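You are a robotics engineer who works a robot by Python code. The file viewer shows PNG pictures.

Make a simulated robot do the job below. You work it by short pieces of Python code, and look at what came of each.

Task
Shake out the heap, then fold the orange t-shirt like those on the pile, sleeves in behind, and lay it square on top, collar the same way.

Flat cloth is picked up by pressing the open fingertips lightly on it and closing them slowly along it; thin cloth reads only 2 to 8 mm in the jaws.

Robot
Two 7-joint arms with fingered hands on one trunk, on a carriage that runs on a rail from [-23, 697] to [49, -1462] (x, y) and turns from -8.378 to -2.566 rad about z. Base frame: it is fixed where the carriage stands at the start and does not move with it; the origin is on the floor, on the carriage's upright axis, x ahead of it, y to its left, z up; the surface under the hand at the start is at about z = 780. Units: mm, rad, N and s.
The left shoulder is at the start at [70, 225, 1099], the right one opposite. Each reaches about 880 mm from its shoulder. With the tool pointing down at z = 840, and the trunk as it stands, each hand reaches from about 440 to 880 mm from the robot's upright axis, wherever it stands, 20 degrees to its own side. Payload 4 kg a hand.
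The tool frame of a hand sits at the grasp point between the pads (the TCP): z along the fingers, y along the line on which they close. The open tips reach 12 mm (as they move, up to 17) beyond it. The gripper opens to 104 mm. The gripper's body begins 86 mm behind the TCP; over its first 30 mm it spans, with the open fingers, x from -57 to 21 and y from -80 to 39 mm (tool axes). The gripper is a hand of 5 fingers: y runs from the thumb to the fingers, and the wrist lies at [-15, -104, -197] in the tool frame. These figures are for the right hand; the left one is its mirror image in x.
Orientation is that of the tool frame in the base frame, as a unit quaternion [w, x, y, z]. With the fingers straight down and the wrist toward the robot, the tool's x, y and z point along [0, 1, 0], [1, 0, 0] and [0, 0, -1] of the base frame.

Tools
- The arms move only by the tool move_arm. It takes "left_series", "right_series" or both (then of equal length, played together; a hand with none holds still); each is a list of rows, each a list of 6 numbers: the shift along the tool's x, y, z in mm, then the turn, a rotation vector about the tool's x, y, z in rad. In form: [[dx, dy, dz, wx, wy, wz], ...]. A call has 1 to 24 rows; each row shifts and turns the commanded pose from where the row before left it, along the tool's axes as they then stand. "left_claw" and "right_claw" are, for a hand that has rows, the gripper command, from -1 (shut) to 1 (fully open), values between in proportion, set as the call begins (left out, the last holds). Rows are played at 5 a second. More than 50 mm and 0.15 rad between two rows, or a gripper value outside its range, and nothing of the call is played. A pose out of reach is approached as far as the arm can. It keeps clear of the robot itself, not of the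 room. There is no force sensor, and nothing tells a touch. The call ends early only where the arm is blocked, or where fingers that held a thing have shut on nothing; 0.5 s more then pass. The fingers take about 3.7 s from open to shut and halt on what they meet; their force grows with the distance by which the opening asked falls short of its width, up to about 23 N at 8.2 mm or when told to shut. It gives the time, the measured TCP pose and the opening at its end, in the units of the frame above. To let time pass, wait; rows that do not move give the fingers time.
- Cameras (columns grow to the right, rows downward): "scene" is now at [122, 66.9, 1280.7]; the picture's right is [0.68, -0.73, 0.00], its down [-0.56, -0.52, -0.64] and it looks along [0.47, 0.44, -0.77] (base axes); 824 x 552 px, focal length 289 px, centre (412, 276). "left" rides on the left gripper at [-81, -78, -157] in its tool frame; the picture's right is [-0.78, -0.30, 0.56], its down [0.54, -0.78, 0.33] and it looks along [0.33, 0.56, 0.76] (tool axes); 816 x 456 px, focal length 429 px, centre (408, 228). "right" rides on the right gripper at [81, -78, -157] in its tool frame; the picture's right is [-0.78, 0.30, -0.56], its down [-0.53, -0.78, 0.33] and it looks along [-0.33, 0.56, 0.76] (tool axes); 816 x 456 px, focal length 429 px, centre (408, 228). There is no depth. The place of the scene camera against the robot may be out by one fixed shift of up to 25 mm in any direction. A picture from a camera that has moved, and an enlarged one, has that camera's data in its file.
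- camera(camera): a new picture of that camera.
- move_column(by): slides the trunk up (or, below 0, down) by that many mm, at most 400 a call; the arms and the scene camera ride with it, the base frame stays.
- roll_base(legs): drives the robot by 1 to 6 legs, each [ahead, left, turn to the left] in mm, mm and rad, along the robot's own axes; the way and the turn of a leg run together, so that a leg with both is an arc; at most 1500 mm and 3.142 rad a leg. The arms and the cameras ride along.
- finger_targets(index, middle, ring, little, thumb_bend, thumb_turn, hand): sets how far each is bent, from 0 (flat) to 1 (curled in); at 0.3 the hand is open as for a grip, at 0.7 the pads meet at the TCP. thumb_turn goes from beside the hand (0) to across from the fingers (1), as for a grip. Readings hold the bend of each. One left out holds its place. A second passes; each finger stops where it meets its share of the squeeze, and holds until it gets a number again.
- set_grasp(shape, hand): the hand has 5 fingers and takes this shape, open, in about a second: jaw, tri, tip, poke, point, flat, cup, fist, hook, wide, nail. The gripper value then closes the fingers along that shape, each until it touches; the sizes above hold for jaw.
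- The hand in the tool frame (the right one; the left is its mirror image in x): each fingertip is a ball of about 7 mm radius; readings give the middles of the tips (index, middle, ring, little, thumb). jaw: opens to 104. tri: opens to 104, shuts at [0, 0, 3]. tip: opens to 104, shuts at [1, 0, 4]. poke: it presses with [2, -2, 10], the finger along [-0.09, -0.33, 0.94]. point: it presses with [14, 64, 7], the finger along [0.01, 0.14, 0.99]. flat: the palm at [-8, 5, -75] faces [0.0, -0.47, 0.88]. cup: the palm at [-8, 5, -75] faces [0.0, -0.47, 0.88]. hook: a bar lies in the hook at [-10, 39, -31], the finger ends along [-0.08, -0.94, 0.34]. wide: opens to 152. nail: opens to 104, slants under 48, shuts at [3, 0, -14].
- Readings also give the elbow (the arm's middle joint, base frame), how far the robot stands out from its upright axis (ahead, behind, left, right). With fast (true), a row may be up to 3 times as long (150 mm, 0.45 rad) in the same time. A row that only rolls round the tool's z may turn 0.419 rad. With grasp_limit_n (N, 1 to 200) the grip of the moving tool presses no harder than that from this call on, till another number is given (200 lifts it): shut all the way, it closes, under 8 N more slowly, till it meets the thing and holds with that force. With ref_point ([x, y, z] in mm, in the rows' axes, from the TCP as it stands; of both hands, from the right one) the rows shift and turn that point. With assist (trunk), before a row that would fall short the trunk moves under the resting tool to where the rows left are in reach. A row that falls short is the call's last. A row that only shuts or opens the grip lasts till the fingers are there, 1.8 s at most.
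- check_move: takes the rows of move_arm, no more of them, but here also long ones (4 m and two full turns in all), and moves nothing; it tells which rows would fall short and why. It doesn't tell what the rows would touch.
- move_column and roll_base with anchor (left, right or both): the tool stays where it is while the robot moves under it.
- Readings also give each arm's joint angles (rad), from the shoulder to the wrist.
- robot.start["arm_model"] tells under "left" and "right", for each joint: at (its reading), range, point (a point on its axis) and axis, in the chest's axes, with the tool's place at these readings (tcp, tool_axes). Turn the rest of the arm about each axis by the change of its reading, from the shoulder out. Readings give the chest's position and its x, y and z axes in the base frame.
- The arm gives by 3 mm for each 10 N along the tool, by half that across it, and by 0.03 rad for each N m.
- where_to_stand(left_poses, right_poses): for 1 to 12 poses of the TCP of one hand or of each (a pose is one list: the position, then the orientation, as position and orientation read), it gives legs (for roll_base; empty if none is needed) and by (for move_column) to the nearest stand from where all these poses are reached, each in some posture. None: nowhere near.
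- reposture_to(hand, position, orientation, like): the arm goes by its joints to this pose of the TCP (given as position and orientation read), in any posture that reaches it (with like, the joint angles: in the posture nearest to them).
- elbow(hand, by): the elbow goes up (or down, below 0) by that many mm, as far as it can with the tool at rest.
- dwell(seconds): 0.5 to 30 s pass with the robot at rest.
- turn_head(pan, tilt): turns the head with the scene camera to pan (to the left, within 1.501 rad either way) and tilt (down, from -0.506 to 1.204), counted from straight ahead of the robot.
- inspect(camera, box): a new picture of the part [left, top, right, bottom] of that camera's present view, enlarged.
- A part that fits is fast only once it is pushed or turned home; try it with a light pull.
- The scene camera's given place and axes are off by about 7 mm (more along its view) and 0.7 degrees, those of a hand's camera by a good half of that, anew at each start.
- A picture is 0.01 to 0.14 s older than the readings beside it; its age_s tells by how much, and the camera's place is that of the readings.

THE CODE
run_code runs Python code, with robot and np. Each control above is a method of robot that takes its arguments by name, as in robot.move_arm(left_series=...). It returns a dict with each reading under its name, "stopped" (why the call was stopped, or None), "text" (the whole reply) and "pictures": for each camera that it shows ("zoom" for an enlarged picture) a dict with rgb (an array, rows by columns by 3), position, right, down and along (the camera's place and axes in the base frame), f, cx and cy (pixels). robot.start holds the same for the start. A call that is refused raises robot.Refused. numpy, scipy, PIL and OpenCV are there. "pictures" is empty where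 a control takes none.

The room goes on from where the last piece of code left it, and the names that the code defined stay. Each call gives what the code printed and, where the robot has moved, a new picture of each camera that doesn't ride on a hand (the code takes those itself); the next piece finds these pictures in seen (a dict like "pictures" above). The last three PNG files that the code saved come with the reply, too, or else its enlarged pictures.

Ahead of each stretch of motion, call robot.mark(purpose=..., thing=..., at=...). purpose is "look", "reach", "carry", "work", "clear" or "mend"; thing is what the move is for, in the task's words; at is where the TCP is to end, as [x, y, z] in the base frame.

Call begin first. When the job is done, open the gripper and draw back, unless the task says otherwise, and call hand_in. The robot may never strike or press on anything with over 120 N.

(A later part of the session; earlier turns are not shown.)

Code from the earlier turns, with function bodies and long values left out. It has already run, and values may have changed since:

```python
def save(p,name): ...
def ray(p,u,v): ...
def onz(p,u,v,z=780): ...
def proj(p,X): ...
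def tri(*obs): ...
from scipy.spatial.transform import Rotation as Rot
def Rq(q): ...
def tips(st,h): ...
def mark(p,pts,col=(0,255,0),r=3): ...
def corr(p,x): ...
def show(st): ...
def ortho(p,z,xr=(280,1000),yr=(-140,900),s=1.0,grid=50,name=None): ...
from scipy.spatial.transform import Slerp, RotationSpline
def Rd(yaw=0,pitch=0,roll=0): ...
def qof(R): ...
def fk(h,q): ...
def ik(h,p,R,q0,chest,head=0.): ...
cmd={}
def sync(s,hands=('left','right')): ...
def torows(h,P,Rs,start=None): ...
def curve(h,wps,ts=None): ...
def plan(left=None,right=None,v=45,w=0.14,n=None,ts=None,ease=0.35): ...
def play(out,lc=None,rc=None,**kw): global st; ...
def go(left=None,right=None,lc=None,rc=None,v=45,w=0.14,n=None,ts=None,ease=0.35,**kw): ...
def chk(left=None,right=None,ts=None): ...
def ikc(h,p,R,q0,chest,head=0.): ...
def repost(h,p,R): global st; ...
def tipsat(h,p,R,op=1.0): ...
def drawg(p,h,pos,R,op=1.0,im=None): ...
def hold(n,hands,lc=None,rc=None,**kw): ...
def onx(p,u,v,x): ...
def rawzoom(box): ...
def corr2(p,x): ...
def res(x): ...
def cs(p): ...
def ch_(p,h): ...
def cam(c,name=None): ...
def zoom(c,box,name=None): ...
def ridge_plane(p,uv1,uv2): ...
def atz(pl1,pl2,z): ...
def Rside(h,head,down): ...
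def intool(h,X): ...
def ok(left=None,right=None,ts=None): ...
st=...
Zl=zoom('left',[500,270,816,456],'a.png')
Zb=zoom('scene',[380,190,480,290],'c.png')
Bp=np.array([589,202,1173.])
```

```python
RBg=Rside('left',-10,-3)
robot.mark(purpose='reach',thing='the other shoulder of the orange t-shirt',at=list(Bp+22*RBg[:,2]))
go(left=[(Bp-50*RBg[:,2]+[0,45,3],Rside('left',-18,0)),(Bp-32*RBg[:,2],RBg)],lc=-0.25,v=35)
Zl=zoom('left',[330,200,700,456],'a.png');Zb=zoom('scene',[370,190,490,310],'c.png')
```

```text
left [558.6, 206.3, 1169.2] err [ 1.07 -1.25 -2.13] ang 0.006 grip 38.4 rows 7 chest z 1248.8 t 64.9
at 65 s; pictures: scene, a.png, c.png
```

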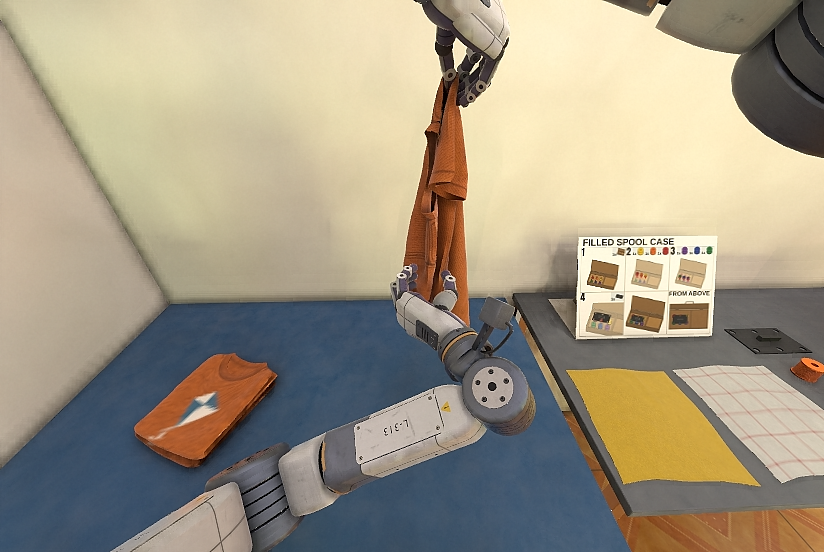

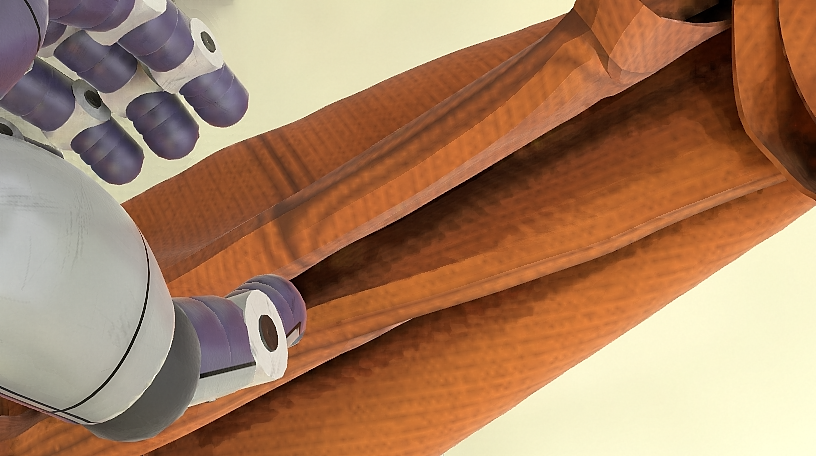

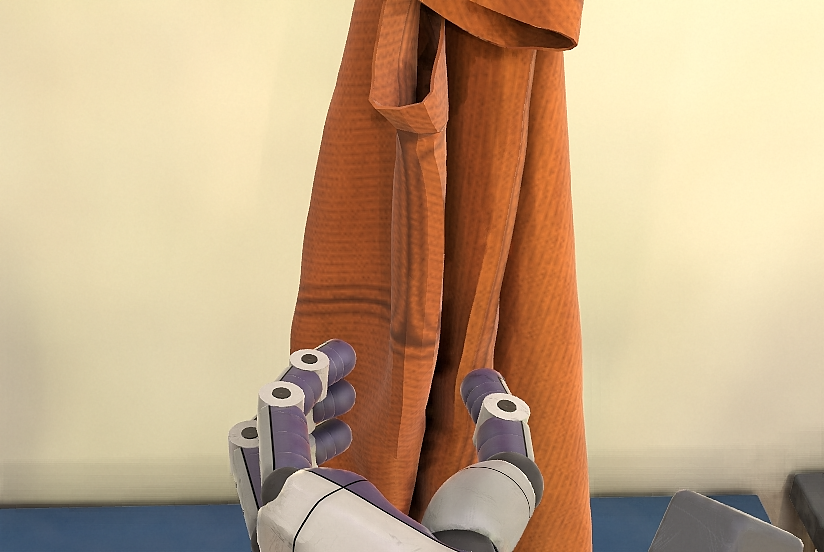

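```python
for z_ in (1190,1170,1150):
    X=atz(ridge_plane(Zl,(330,328),(590,243)),ridge_plane(Zb,(470,400),(503,200)),z_);print(X,intool('left',X))
X,e=tri((Zl,280,228),(Zb,412,345));print(X,e,intool('left',X))
```

```text
[ 627.93  168.6  1190.  ] [-17.2  -25.15  75.71]
[ 622.81  171.02 1170.  ] [  2.52 -23.72  69.28]
[ 617.7   173.45 1150.  ] [ 22.23 -22.3   62.84]
[ 595.14  202.12 1164.6 ] [1.6, 1.6] [ 6.41  2.14 36.45]
at 65 s; pictures: none, as the robot has not moved
```

```python
p0,R_=cmd['left']
T=p0+R_@np.array([0,4,55.])
robot.mark(purpose='reach',thing='the other shoulder of the orange t-shirt',at=list(T))
go(left=[(T,R_)],v=20,lc=-0.35)
Zl=zoom('left',[330,200,700,456],'a.png')
hold(1,['left'],lc=-1)
print(st['left_bend'],st['left_fingertips'])
Zl=zoom('left',[330,200,700,456],'b.png');Zb=zoom('scene',[370,190,490,310],'c.png')
```

```text
left [613.1, 201.5, 1172.1] err [ 0.79 -0.45 -2.1 ] ang 0.008 grip 35.0 rows 4 chest z 1249.2 t 66.6
left [612.6, 201.4, 1172.2] err [ 0.29 -0.55 -2.  ] ang 0.009 grip 0.0 rows 1 chest z 1248.8 t 69.3
[0.68, 0.71, 0.72, 0.72, 0.7, 1.0] [[-7.2, 4.1, 4.9], [11.9, 2.7, 4.9], [26.9, 0.6, 1.0], [43.0, 2.8, -11.8], [1.1, -8.5, 3.8]]
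at 70 s; pictures: scene, a.png, b.png, c.png
```

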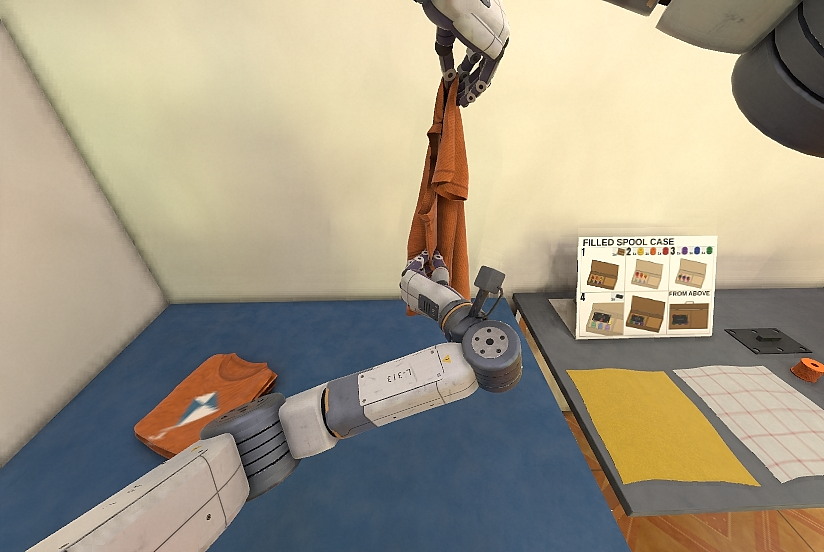

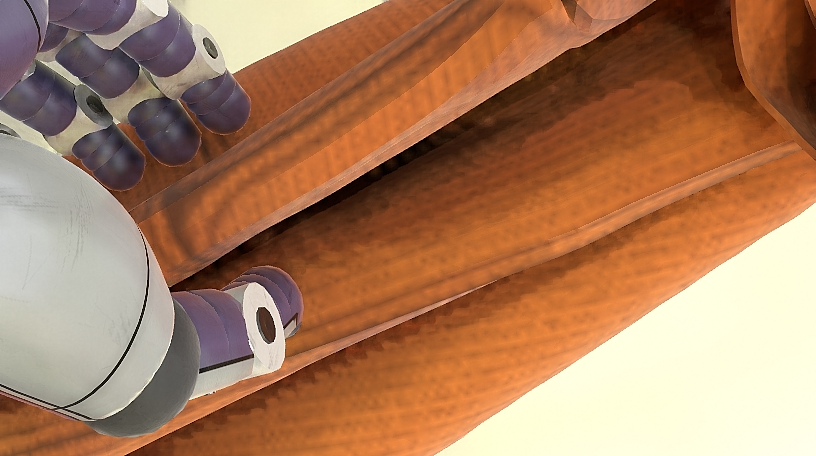

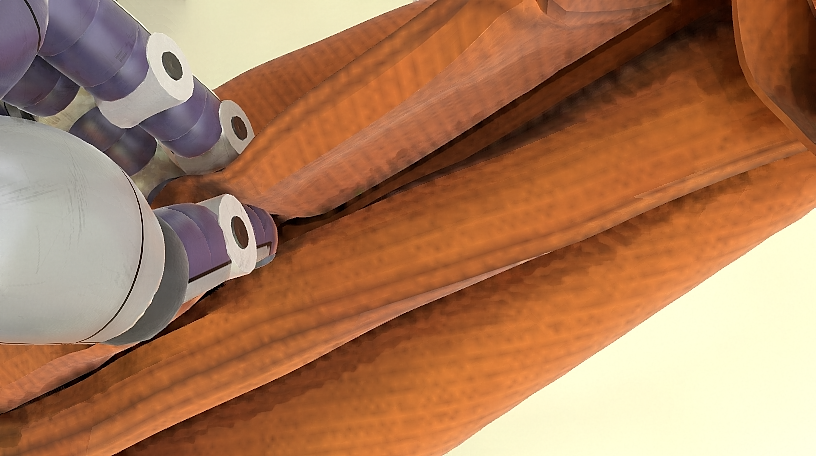

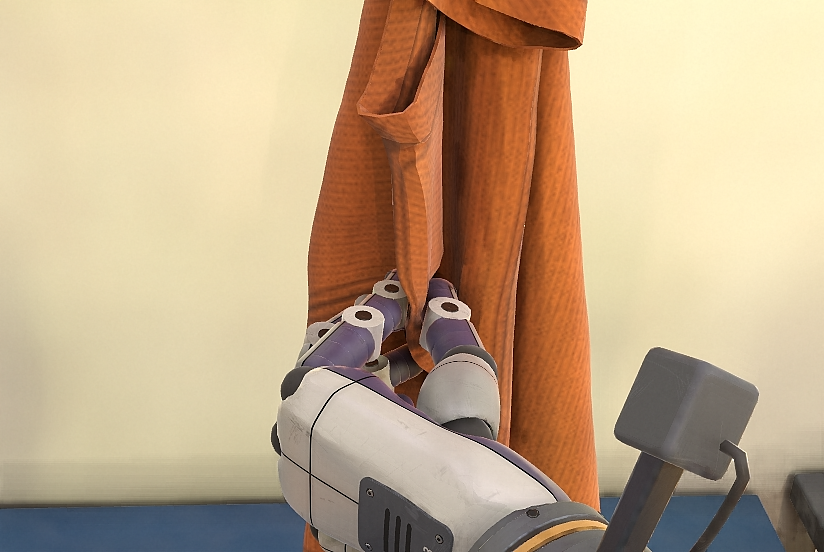

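```python
def mid(Ra,Rb,t=0.5): return Slerp([0,1],Rot.from_matrix([Ra,Rb]))(t).as_matrix()
RL=Rd(0,22,-15);RR=Rd(0,22,15)
Wl=[([588,310,1245],mid(cmd['left'][1],RL)),([560,381,1370],RL)]
Wr=[([602,124,1425],mid(cmd['right'][1],RR)),([560,111,1370],RR)]
if ok(left=Wl,right=Wr,ts=[.5,1]):
    robot.mark(purpose='work',thing='spread the orange t-shirt by its shoulders',at=Wl[-1][0])
    go(left=Wl,right=Wr,ts=[.5,1],w=0.12)
    Za=zoom('scene',[220,60,600,400],'a.png');show(st)
```

```text
left [562.0, 378.6, 1368.8] err [ 2.  -2.4 -1.2] ang 0.006 grip 0.0 rows 20 chest z 1249.0 t 75.4
right [560.5, 110.7, 1370.2] err [ 0.5 -0.3  0.2] ang 0.005 grip 0.0 rows 20 chest z 1249.0 t 75.4
time 75.4
stopped None
left_position [562.0, 378.6, 1368.8]
left_orientation [0.222, 0.707, 0.67, 0.042]
left_grip_width 0.0
right_position [560.5, 110.7, 1370.2]
right_orientation [0.044, 0.672, 0.704, 0.225]
right_grip_width 0.0
left_joint angles [1.628, 0.656, -0.78, 1.885, 1.025, -1.655, 1.012]
right_joint angles [2.206, 0.845, -1.545, 1.89, 1.323, -1.211, 1.21]
left_elbow [339.0, 667.0, 1279.0]
right_elbow [255.0, -220.0, 1392.0]
robot x, y, heading [-9.2, 247.2, 0.004]
chest position [-8.1, 245.3, 1249.0]
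at 76 s; pictures: scene, a.png
```

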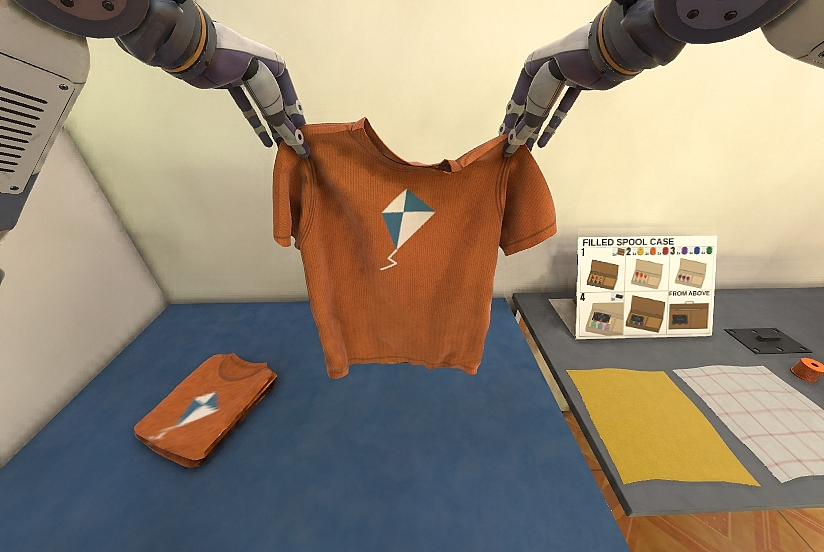

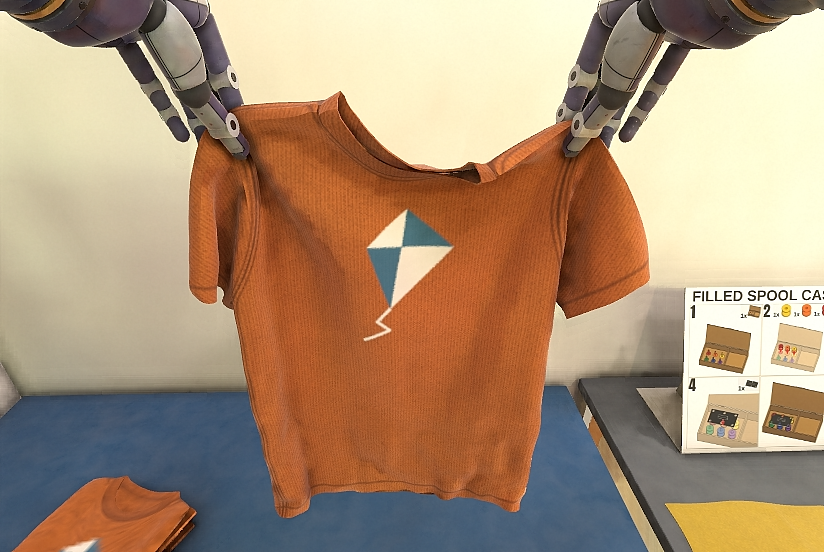

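```python
for nm,uv in dict(hemL=(277,515),hemR=(518,511),hemC=(400,492),pitL=(233,305),pitR=(555,305),slR=(650,285),slR2=(567,317),slL=(190,290),colL=(341,93),colR=(490,170),kite=(403,247),tail=(365,340)).items(): print(nm,onx(Za,*uv,565))
L10=cam('left','a.png');R10=cam('right','b.png');Zb=zoom('scene',[260,90,570,270],'c.png')
```

```text
hemL [565.   426.76 883.91]
hemR [565.    92.13 891.37]
hemC [565.   255.06 931.83]
pitL [ 565.    417.12 1214.6 ]
pitR [ 565.     95.93 1214.73]
slR [ 565.      6.93 1236.85]
slR2 [ 565.     81.35 1200.92]
slL [ 565.    455.42 1231.15]
colL [ 565.    293.84 1400.74]
colR [ 565.    172.96 1343.84]
kite [ 565.    247.2  1275.45]
tail [ 565.    288.12 1173.16]
at 77 s; pictures: a.png, b.png, c.png
```

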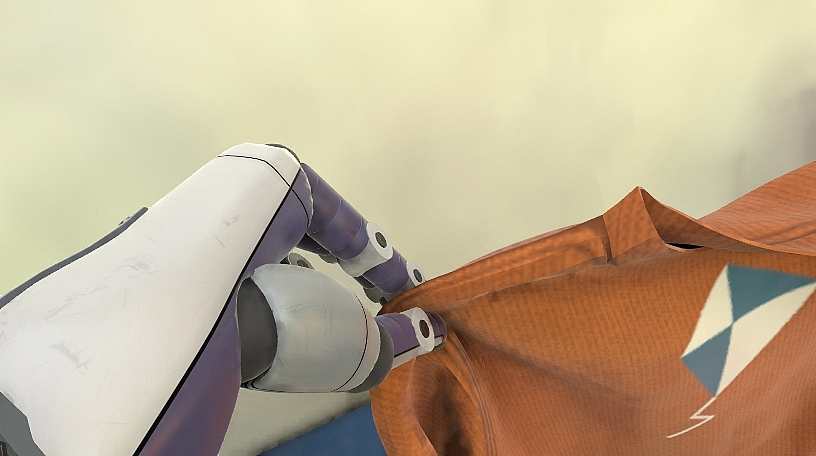

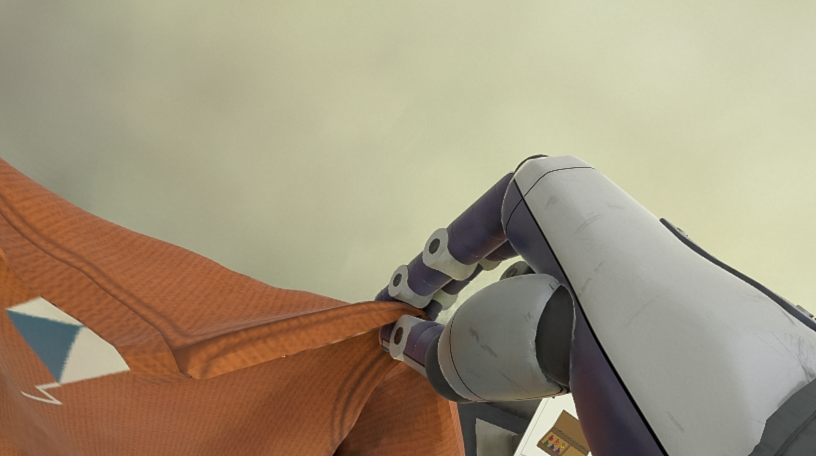

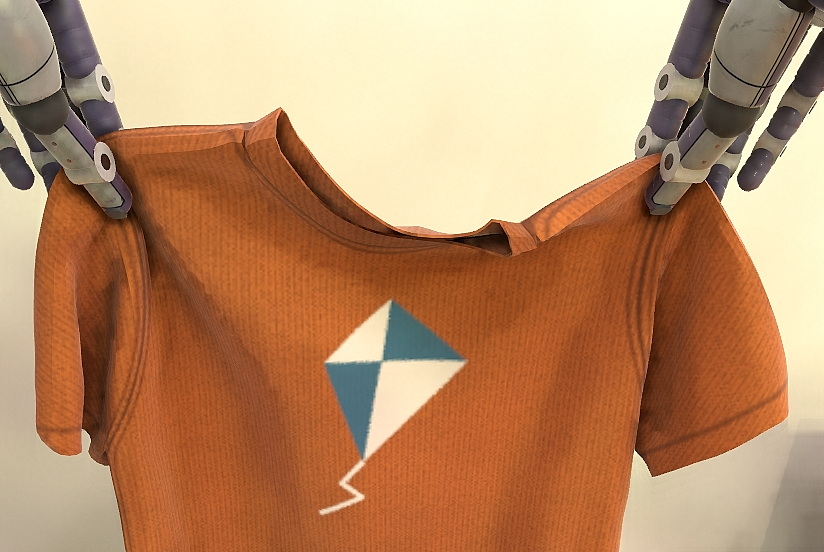

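```python
RL=Rd(0,30,-8);RR=Rd(0,30,24)
robot.mark(purpose='work',thing='shake out the orange t-shirt',at=[580,391,1380])
pl=np.array([580,391,1380.]);pr=np.array([580,102,1380.])
go(left=[(pl,RL)],right=[(pr,RR)],n=4)
Zb=zoom('scene',[240,70,590,280],'a.png')
def offs(ds): return {'left':(np.array([pl+d for d in ds]),np.array([RL]*len(ds))),'right':(np.array([pr+d for d in ds]),np.array([RR]*len(ds)))}
u=np.array([15,0,55.]);d_=np.array([-10,0,-45.])
play(offs([u,u,d_,d_,u,u,d_,d_,0*u,0*u]),fast=True)
st=robot.dwell(seconds=0.8)
Zb=zoom('scene',[240,70,590,400],'b.png')
```

```text
left [581.5, 388.7, 1378.4] err [ 1.5 -2.3 -1.6] ang 0.004 grip 0.0 rows 4 chest z 1249.0 t 78.3
right [580.2, 102.2, 1380.2] err [0.2 0.2 0.2] ang 0.008 grip 0.0 rows 4 chest z 1249.0 t 78.3
left [581.6, 389.0, 1378.4] err [ 1.6 -2.  -1.6] ang 0.004 grip 0.0 rows 10 chest z 1249.2 t 81.4
right [580.5, 102.0, 1380.0] err [0.5 0.  0. ] ang 0.008 grip 0.0 rows 10 chest z 1249.2 t 81.4
at 82 s; pictures: scene, a.png, b.png
```

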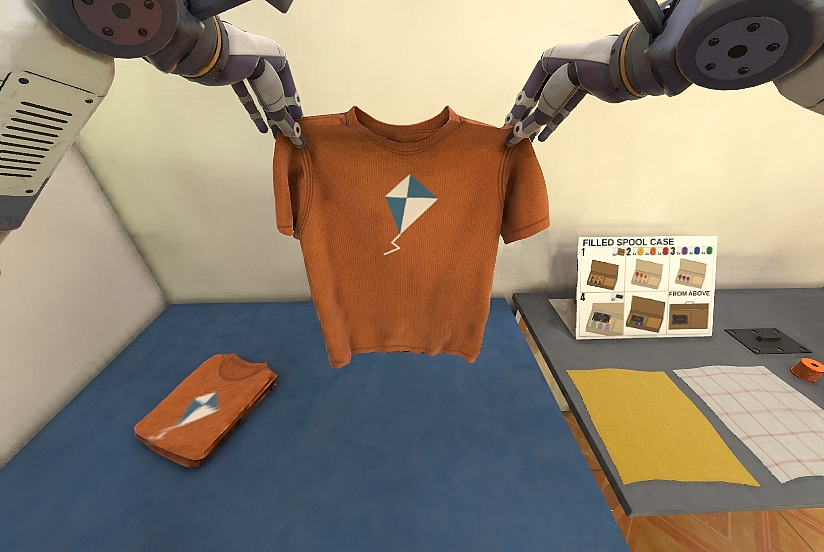

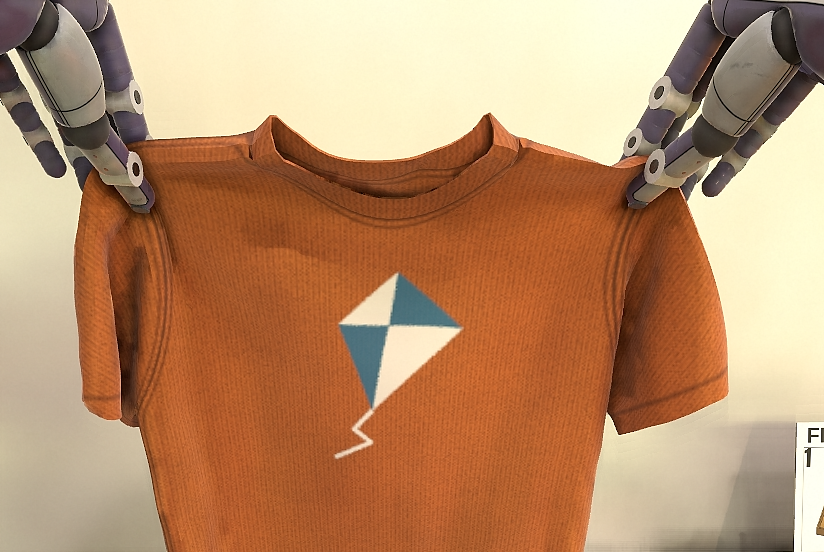

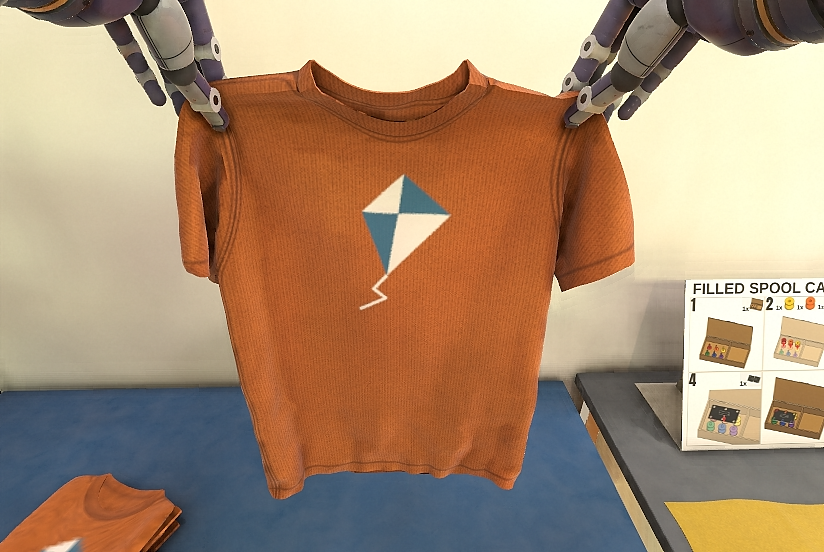

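```python
def base_to(y,head,**kw):
    "one leg along the rail to this y, ending at this heading (deg)"
    global st
    x0,y0,h0=st['robot x, y, heading'];x1=-23+(697-y)*72/2159
    dh=np.radians(head)-h0;hm=h0+dh/2;D=np.array([x1-x0,y-y0])
    k=1 if abs(dh)<1e-3 else (dh/2)/np.sin(dh/2)
    leg=[float(k*(D@[np.cos(hm),np.sin(hm)])),float(k*(D@[-np.sin(hm),np.cos(hm)])),float(dh)]
    st=robot.roll_base(legs=[leg],**kw);sync(st);print(leg,st['stopped'],st['robot x, y, heading'],st['chest position'],st['time'])
robot.mark(purpose='carry',thing='the orange t-shirt, to lay it face down',at=[590,340,1380])
base_to(392,-18)
show(st)
```

```text
[-26.06048585190301, 143.10462842074153, -0.3181592653589793] None [-11.0, 389.3, -0.322] [-12.7, 386.7, 1249.1] 84.5
time 84.5
stopped None
left_position [592.1, 336.2, 1378.1]
left_orientation [0.247, 0.793, 0.548, 0.096]
left_grip_width 0.0
right_position [500.7, 64.3, 1379.4]
right_orientation [0.088, 0.737, 0.594, 0.31]
right_grip_width 0.0
left_joint angles [1.651, 0.66, -0.846, 1.906, 0.866, -1.618, 0.965]
right_joint angles [2.115, 0.948, -1.511, 1.922, 1.216, -0.988, 1.229]
left_elbow [448.0, 678.0, 1284.0]
right_elbow [72.0, -157.0, 1362.0]
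robot x, y, heading [-11.0, 389.3, -0.322]
chest position [-12.7, 386.7, 1249.1]
at 85 s; pictures: scene
```

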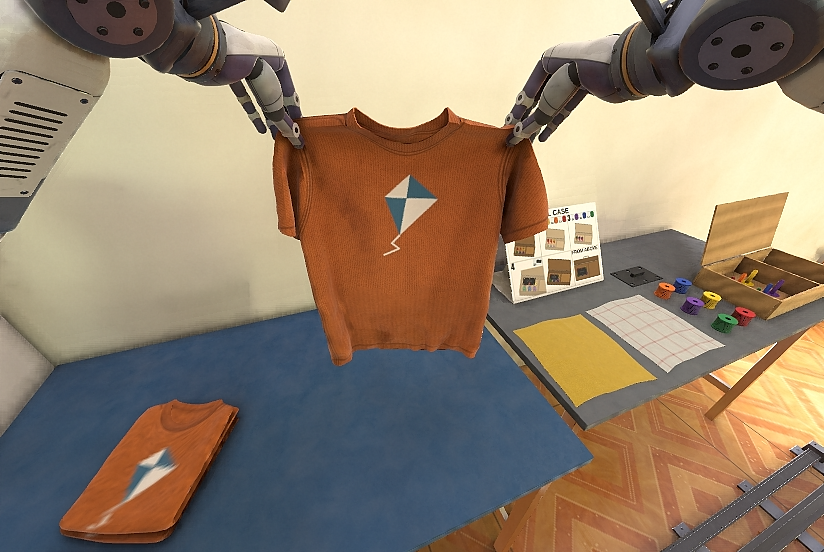

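```python
HD=np.degrees(-0.322);C0=np.array([-12.7,386.7,0]);dv=np.array([np.cos(-0.322),np.sin(-0.322),0]);nv=np.array([-dv[1],dv[0],0])
def F(f,l,z): return C0+f*dv+l*nv+np.array([0,0,z])
def toF(X): X=np.array(X)-C0; return np.array([X@dv,X@nv,X[2]])
print(toF(cmd['left'][0]),toF(cmd['right'][0]))
hw=143.5
pts=[(770,1350,40),(885,1275,48),(868,1215,48),(770,1135,47),(610,990,46),(480,878,45),(425,830,45)]
Wl=[(F(f_,hw,z_),Rd(HD,p_,-8)) for f_,z_,p_ in pts];Wr=[(F(f_,-hw,z_),Rd(HD,p_,20)) for f_,z_,p_ in pts]
print(ok(left=Wl,right=Wr))
print(ok(left=Wl+[(F(412,hw,797),Rd(HD,45,-8)),(F(370,hw+20,815),Rd(HD,40,-8))],right=Wr+[(F(412,-hw,797),Rd(HD,45,20)),(F(370,-hw-20,815),Rd(HD,40,20))]))
```

```text
[ 589.7   143.49 1378.1 ] [ 589.04 -143.36 1379.4 ]
True
True
at 87 s; pictures: scene
```

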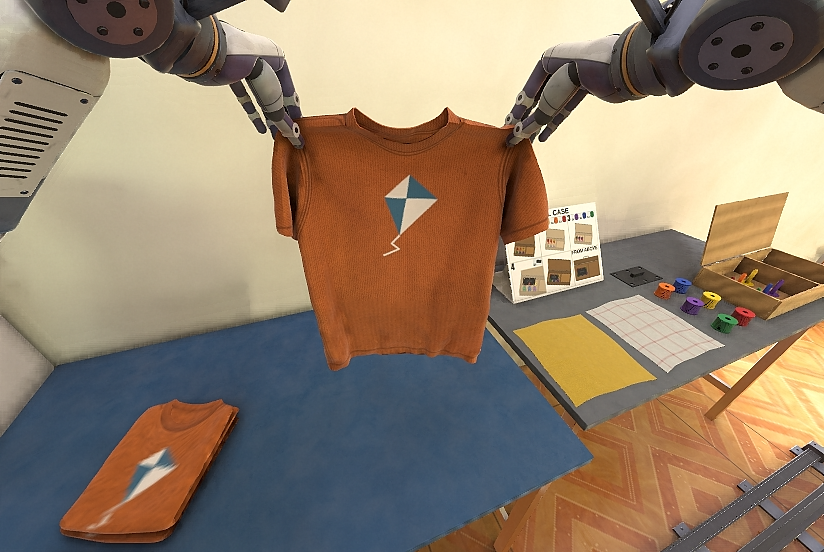

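```python
pts=[(770,1345,40),(888,1272,48),(866,1218,48),(800,1168,47),(715,1092,47)]
Wl=[(F(f_,hw,z_),Rd(HD,p_,-8)) for f_,z_,p_ in pts];Wr=[(F(f_,-hw,z_),Rd(HD,p_,20)) for f_,z_,p_ in pts]
robot.mark(purpose='work',thing='lay the orange t-shirt flat, face down',at=list(F(412,hw,797)))
go(left=Wl,right=Wr,v=47,ease=0.2)
Zb=zoom('scene',[270,170,560,420],'b.png')
```

```text
left [709.7, 297.2, 1092.2] err [-1.26  0.65  0.2 ] ang 0.005 grip 0.0 rows 18 chest z 1250.1 t 90.9
right [619.1, 24.4, 1092.2] err [-1.04  0.1   0.2 ] ang 0.003 grip 0.0 rows 18 chest z 1250.1 t 90.9
at 91 s; pictures: scene, b.png
```

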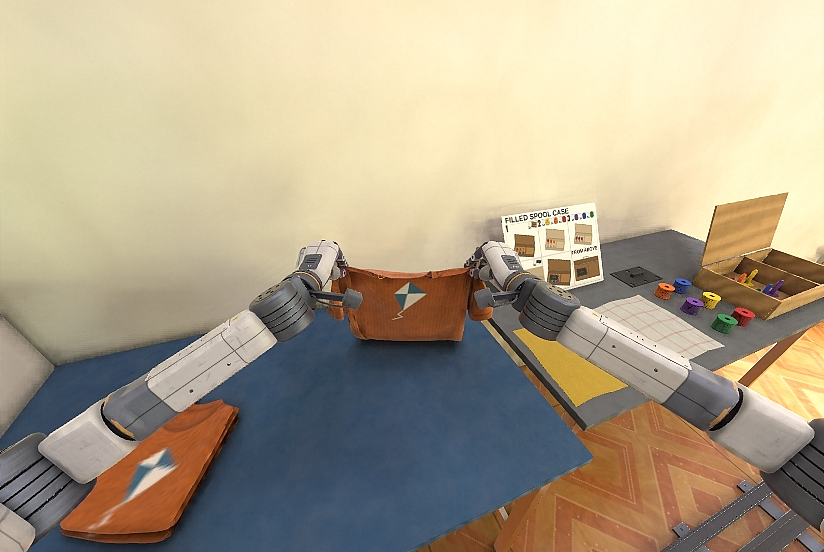

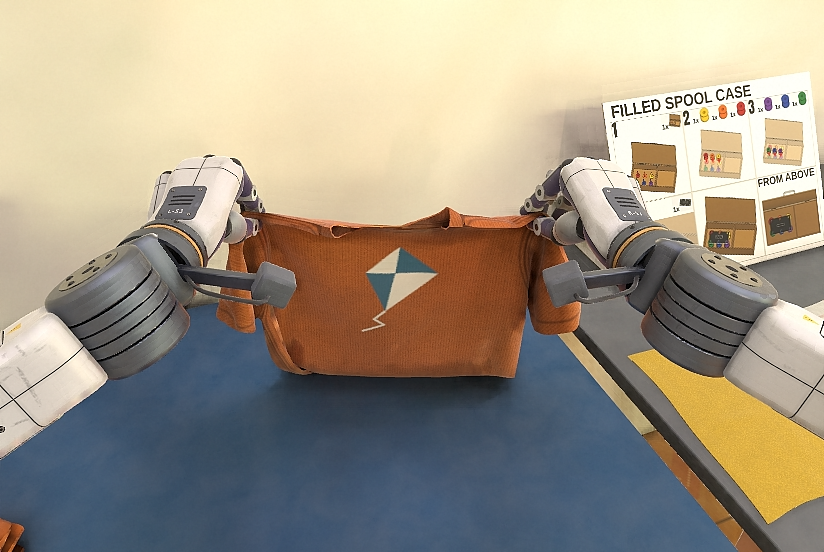

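```python
pts=[(600,985,46),(485,885,46),(425,835,46)]
Wl=[(F(f_,hw+1,z_),Rd(HD,p_,-8)) for f_,z_,p_ in pts];Wr=[(F(f_,-hw-1,z_),Rd(HD,p_,20)) for f_,z_,p_ in pts]
go(left=Wl,right=Wr,v=40,ease=0.3)
st=robot.turn_head(pan=0.0,tilt=1.0)
Zb=zoom('scene',[230,170,600,420],'b.png');L11=cam('left','a.png');R11=cam('right','c.png')
```

```text
left [434.7, 388.9, 835.1] err [-1.49 -0.38  0.1 ] ang 0.005 grip 0.0 rows 13 chest z 1249.2 t 96.7
right [343.7, 115.6, 835.0] err [-1.03  0.47  0.  ] ang 0.003 grip 0.0 rows 13 chest z 1249.2 t 96.7
at 98 s; pictures: scene, b.png, a.png, c.png
```

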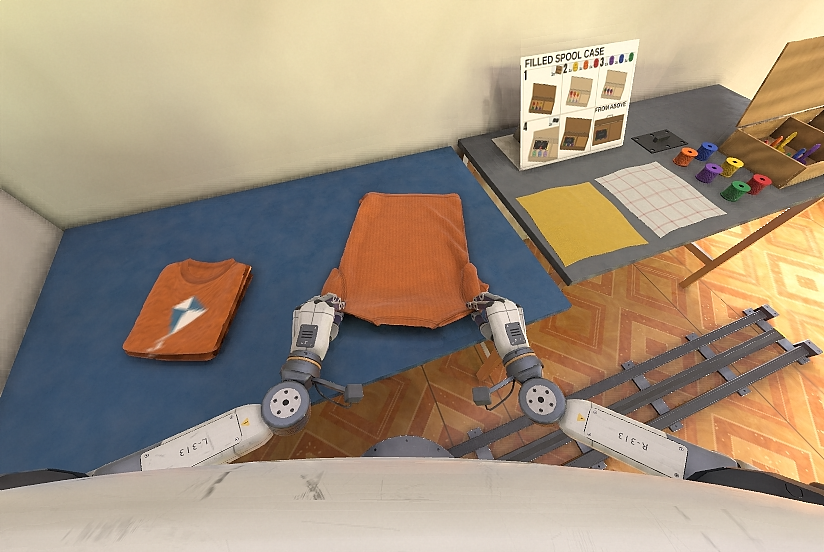

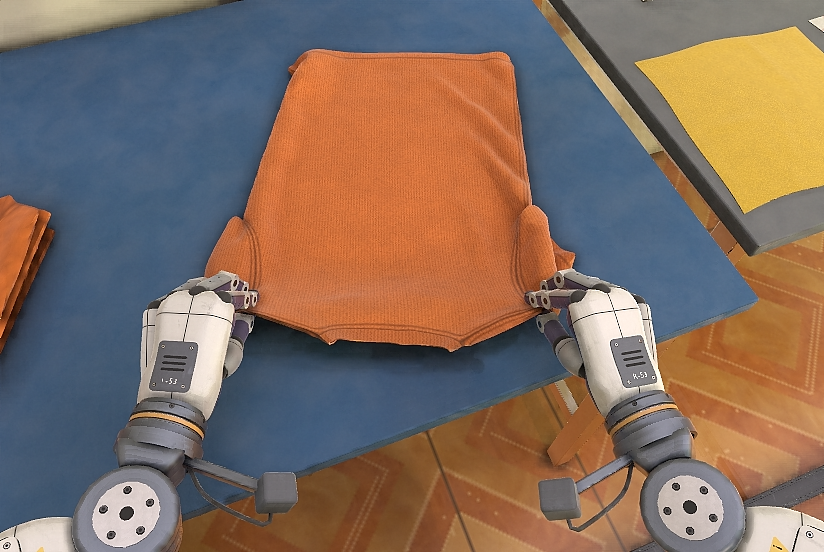

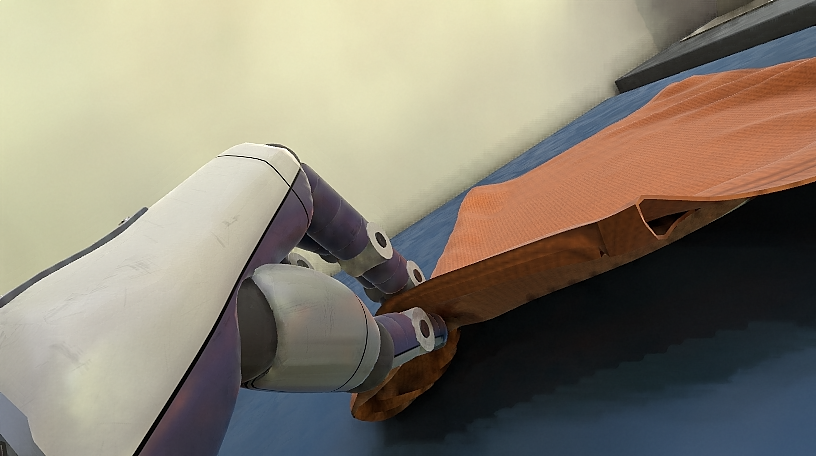

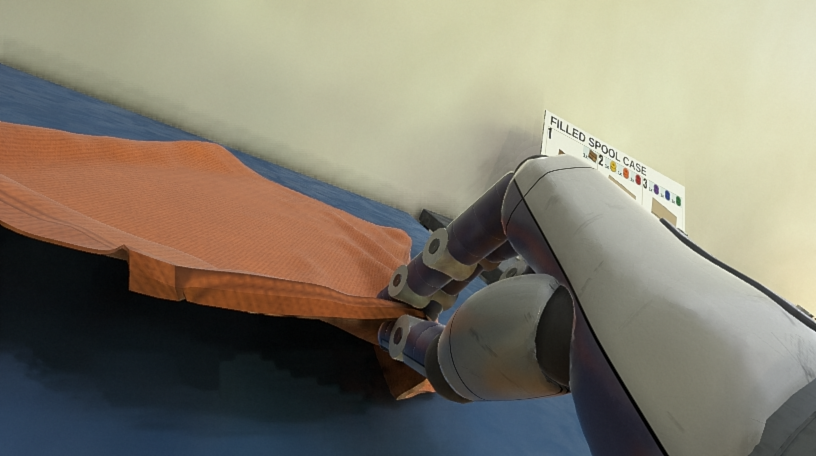

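```python
def orthoF(p,z,fr=(330,930),lr=(-330,330),s=1.4,grid=50,name=None):
    q=dict(p);M=np.array([dv,nv,[0,0,1]])
    q['position']=M@(p['position']-C0)
    for k in('right','down','along'):q[k]=M@p[k]
    return ortho(q,z,fr,lr,s,grid,name)
orthoF(Zb,780,name='a.png')
z1=zoom('left',[320,260,540,440],'b.png');z2=zoom('right',[290,210,510,420],'c.png')
```

```text
at 98 s; pictures: a.png, b.png, c.png
```

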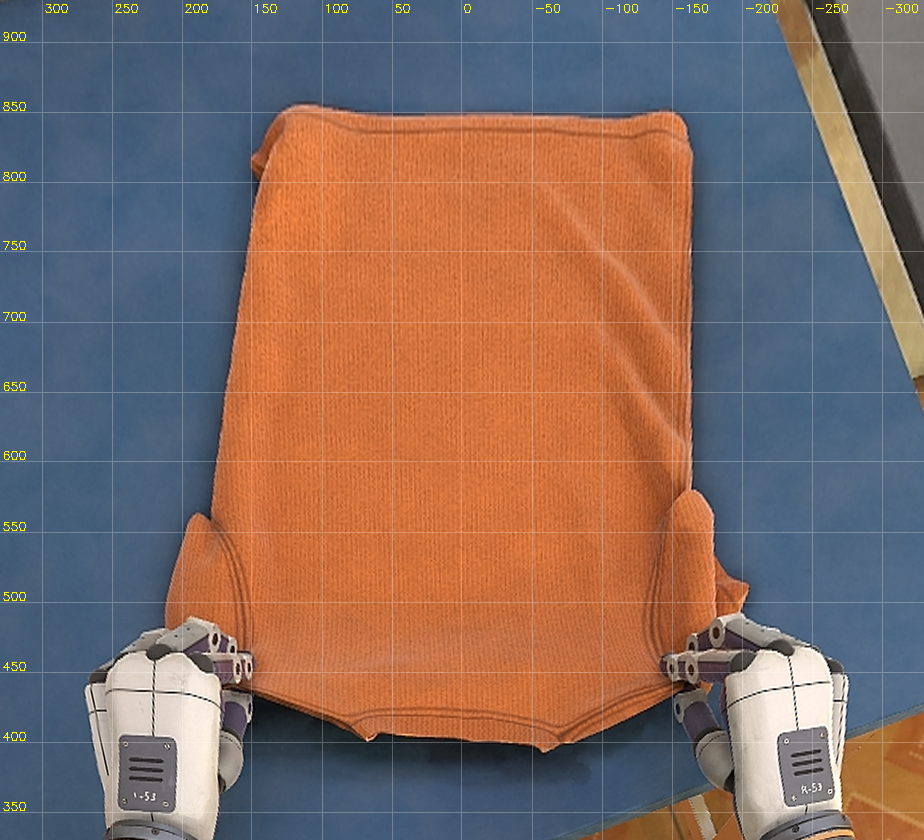

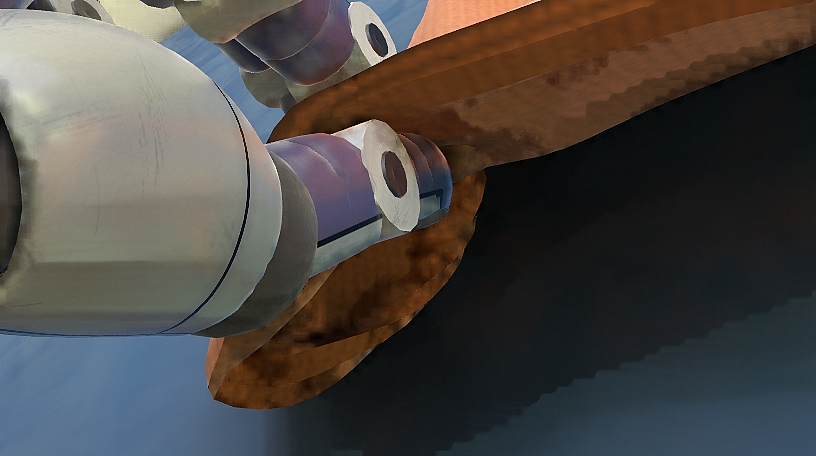

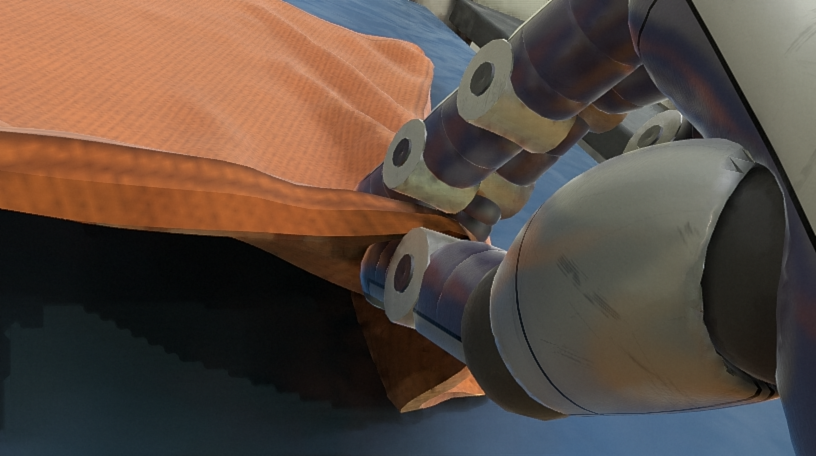

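```python
robot.mark(purpose='work',thing='lay the orange t-shirt flat, face down',at=list(F(412,hw,805)))
go(left=[(F(412,hw+1,805),Rd(HD,46,-6))],right=[(F(412,-hw-1,805),Rd(HD,46,12))],v=15)
robot.mark(purpose='clear',thing='the shoulders of the orange t-shirt',at=list(F(440,hw+80,805)))
hold(1,['left','right'],lc=-0.6,rc=-0.6)
Zb=zoom('scene',[230,170,600,420],'b.png');L11=cam('left','a.png');R11=cam('right','c.png')
print(tips(st,'left'),tips(st,'right'))
```

```text
left [422.8, 393.0, 805.1] err [-1.05 -0.39  0.1 ] ang 0.005 grip 0.0 rows 3 chest z 1249.3 t 99.2
right [331.2, 119.6, 805.2] err [-1.2   0.36  0.2 ] ang 0.005 grip 0.0 rows 3 chest z 1249.3 t 99.2
left [423.1, 393.2, 805.5] err [-0.75 -0.19  0.5 ] ang 0.005 grip 21.1 rows 1 chest z 1249.3 t 100.3
right [331.2, 119.6, 805.3] err [-1.2   0.36  0.3 ] ang 0.005 grip 23.5 rows 1 chest z 1249.3 t 100.3
[[434.6  382.1  815.06]
 [441.57 398.04 814.32]
 [445.44 414.08 816.29]
 [444.28 430.83 825.25]
 [412.58 396.23 789.95]] [[347.45 121.57 815.88]
 [343.71 103.98 813.64]
 [338.74  89.   813.34]
 [327.67  74.54 821.74]
 [320.61 123.69 789.97]]
at 100 s; pictures: scene, b.png, a.png, c.png
```

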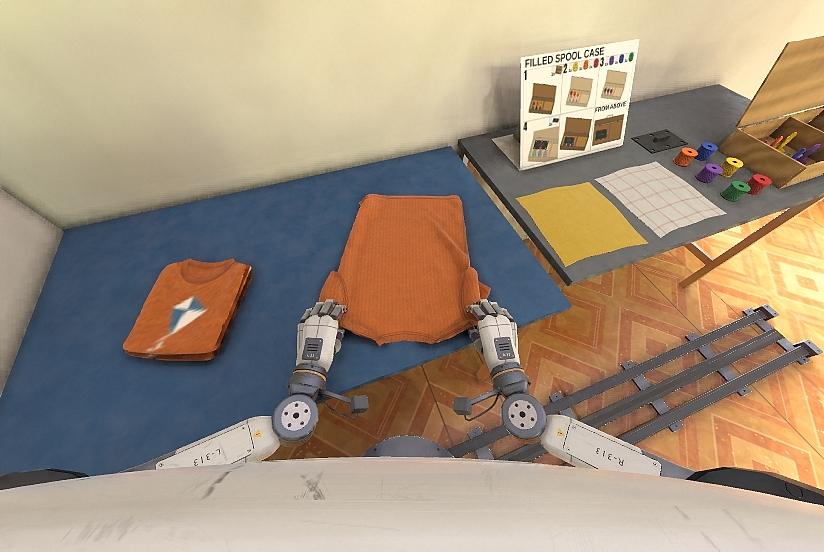

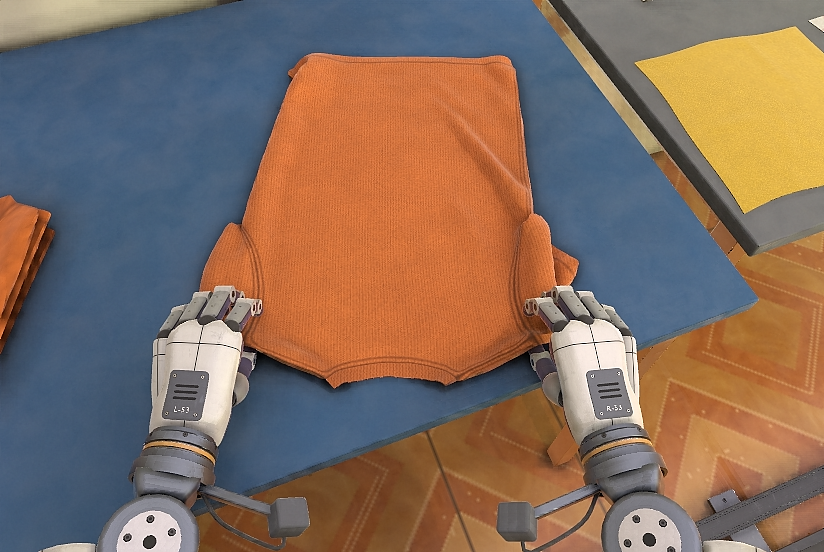

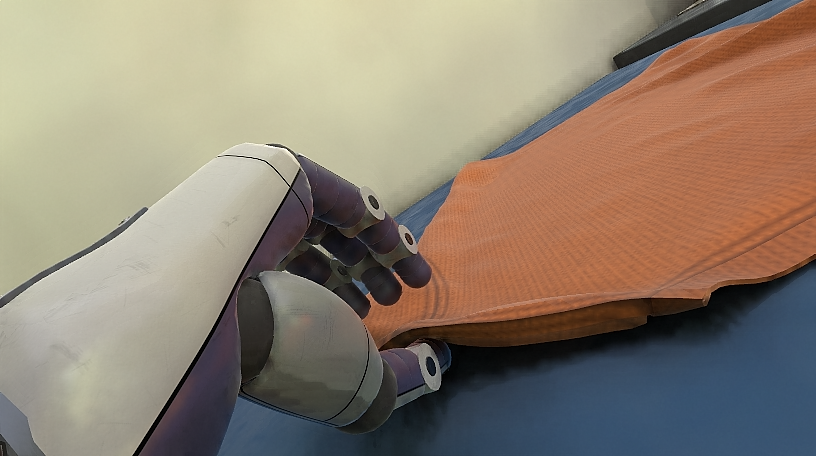

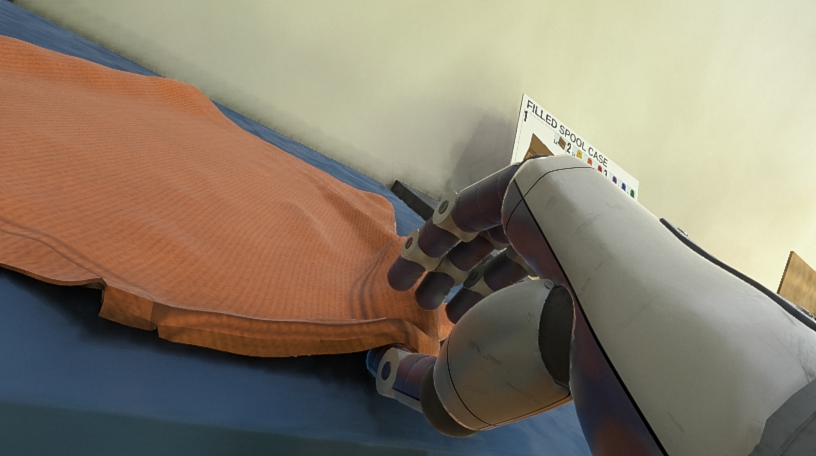

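```python
pts=[(422,190,807),(445,245,818)]
go(left=[(F(f_,l_,z_),Rd(HD,46,-4)) for f_,l_,z_ in pts],right=[(F(f_,-l_,z_),Rd(HD,46,8)) for f_,l_,z_ in pts],v=22)
Zb=zoom('scene',[230,170,600,420],'b.png');L11=cam('left','a.png');R11=cam('right','c.png')
```

```text
left [486.4, 477.9, 818.4] err [-0.56 -0.38  0.4 ] ang 0.003 grip 20.6 rows 7 chest z 1249.6 t 102.2
right [330.6, 13.8, 818.4] err [-1.3   0.33  0.4 ] ang 0.004 grip 22.4 rows 7 chest z 1249.6 t 102.2
at 102 s; pictures: scene, b.png, a.png, c.png
```

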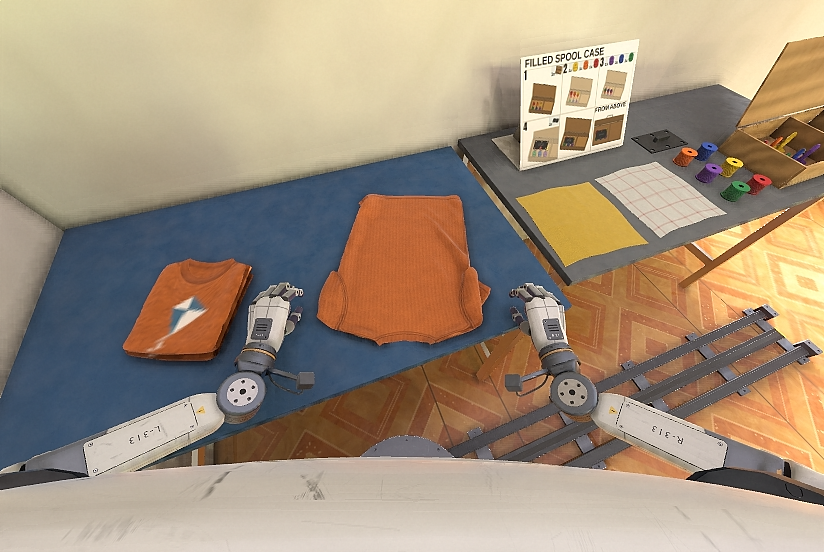

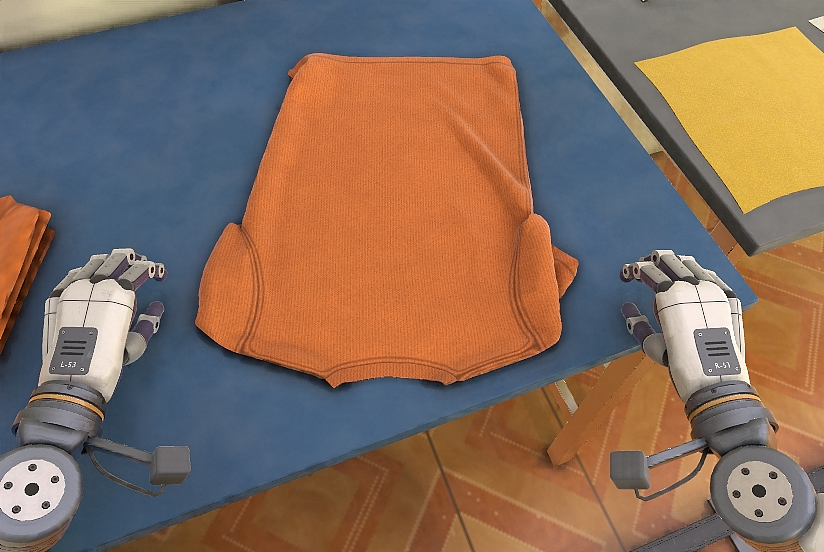

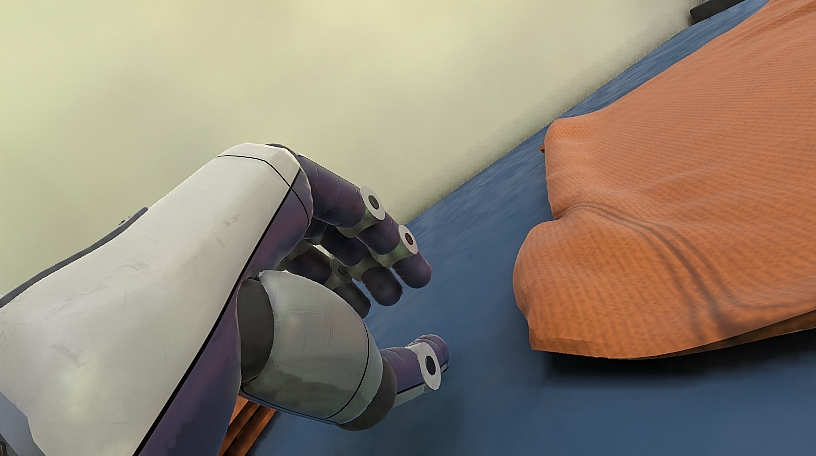

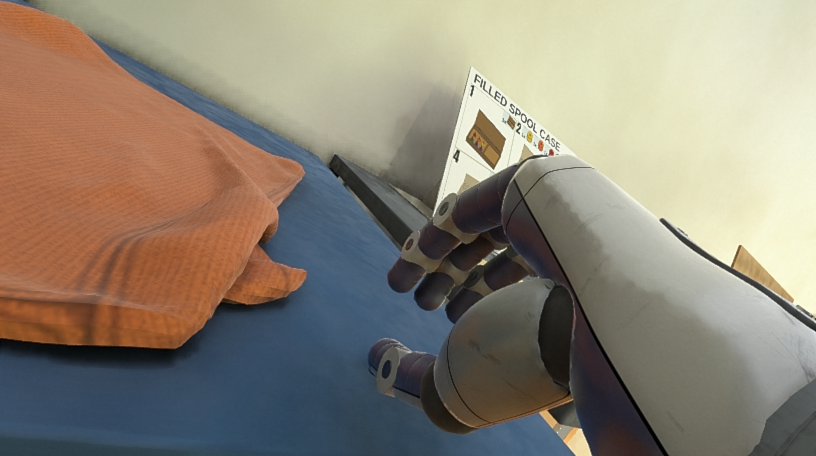

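```python
Zb=zoom('scene',[300,180,510,355])
orthoF(Zb,783,fr=(340,880),lr=(-260,260),s=1.8,name='a.png')
zl=zoom('left',[480,90,760,380],'b.png');zr=zoom('right',[60,80,340,370],'c.png')
S11=cam('scene')
print('right poke tip',toF(tri((R11,306,272),(S11,490,289))[0]))
print('left lobe corner',toF(tri((L11,531,349),(S11,317.5,316))[0]))
print('right lobe corner',toF(tri((R11,180,348),(S11,482,322))[0]))
print('left hem tip',toF(tri((L11,539,150),(S11,359,203))[0]))
```

```text
right poke tip [ 490.25 -200.85  797.22]
left lobe corner [421.91 206.76 789.46]
right lobe corner [ 409.56 -172.62  782.93]
left hem tip [792.17 146.02 792.8 ]
at 102 s; pictures: a.png, b.png, c.png
```

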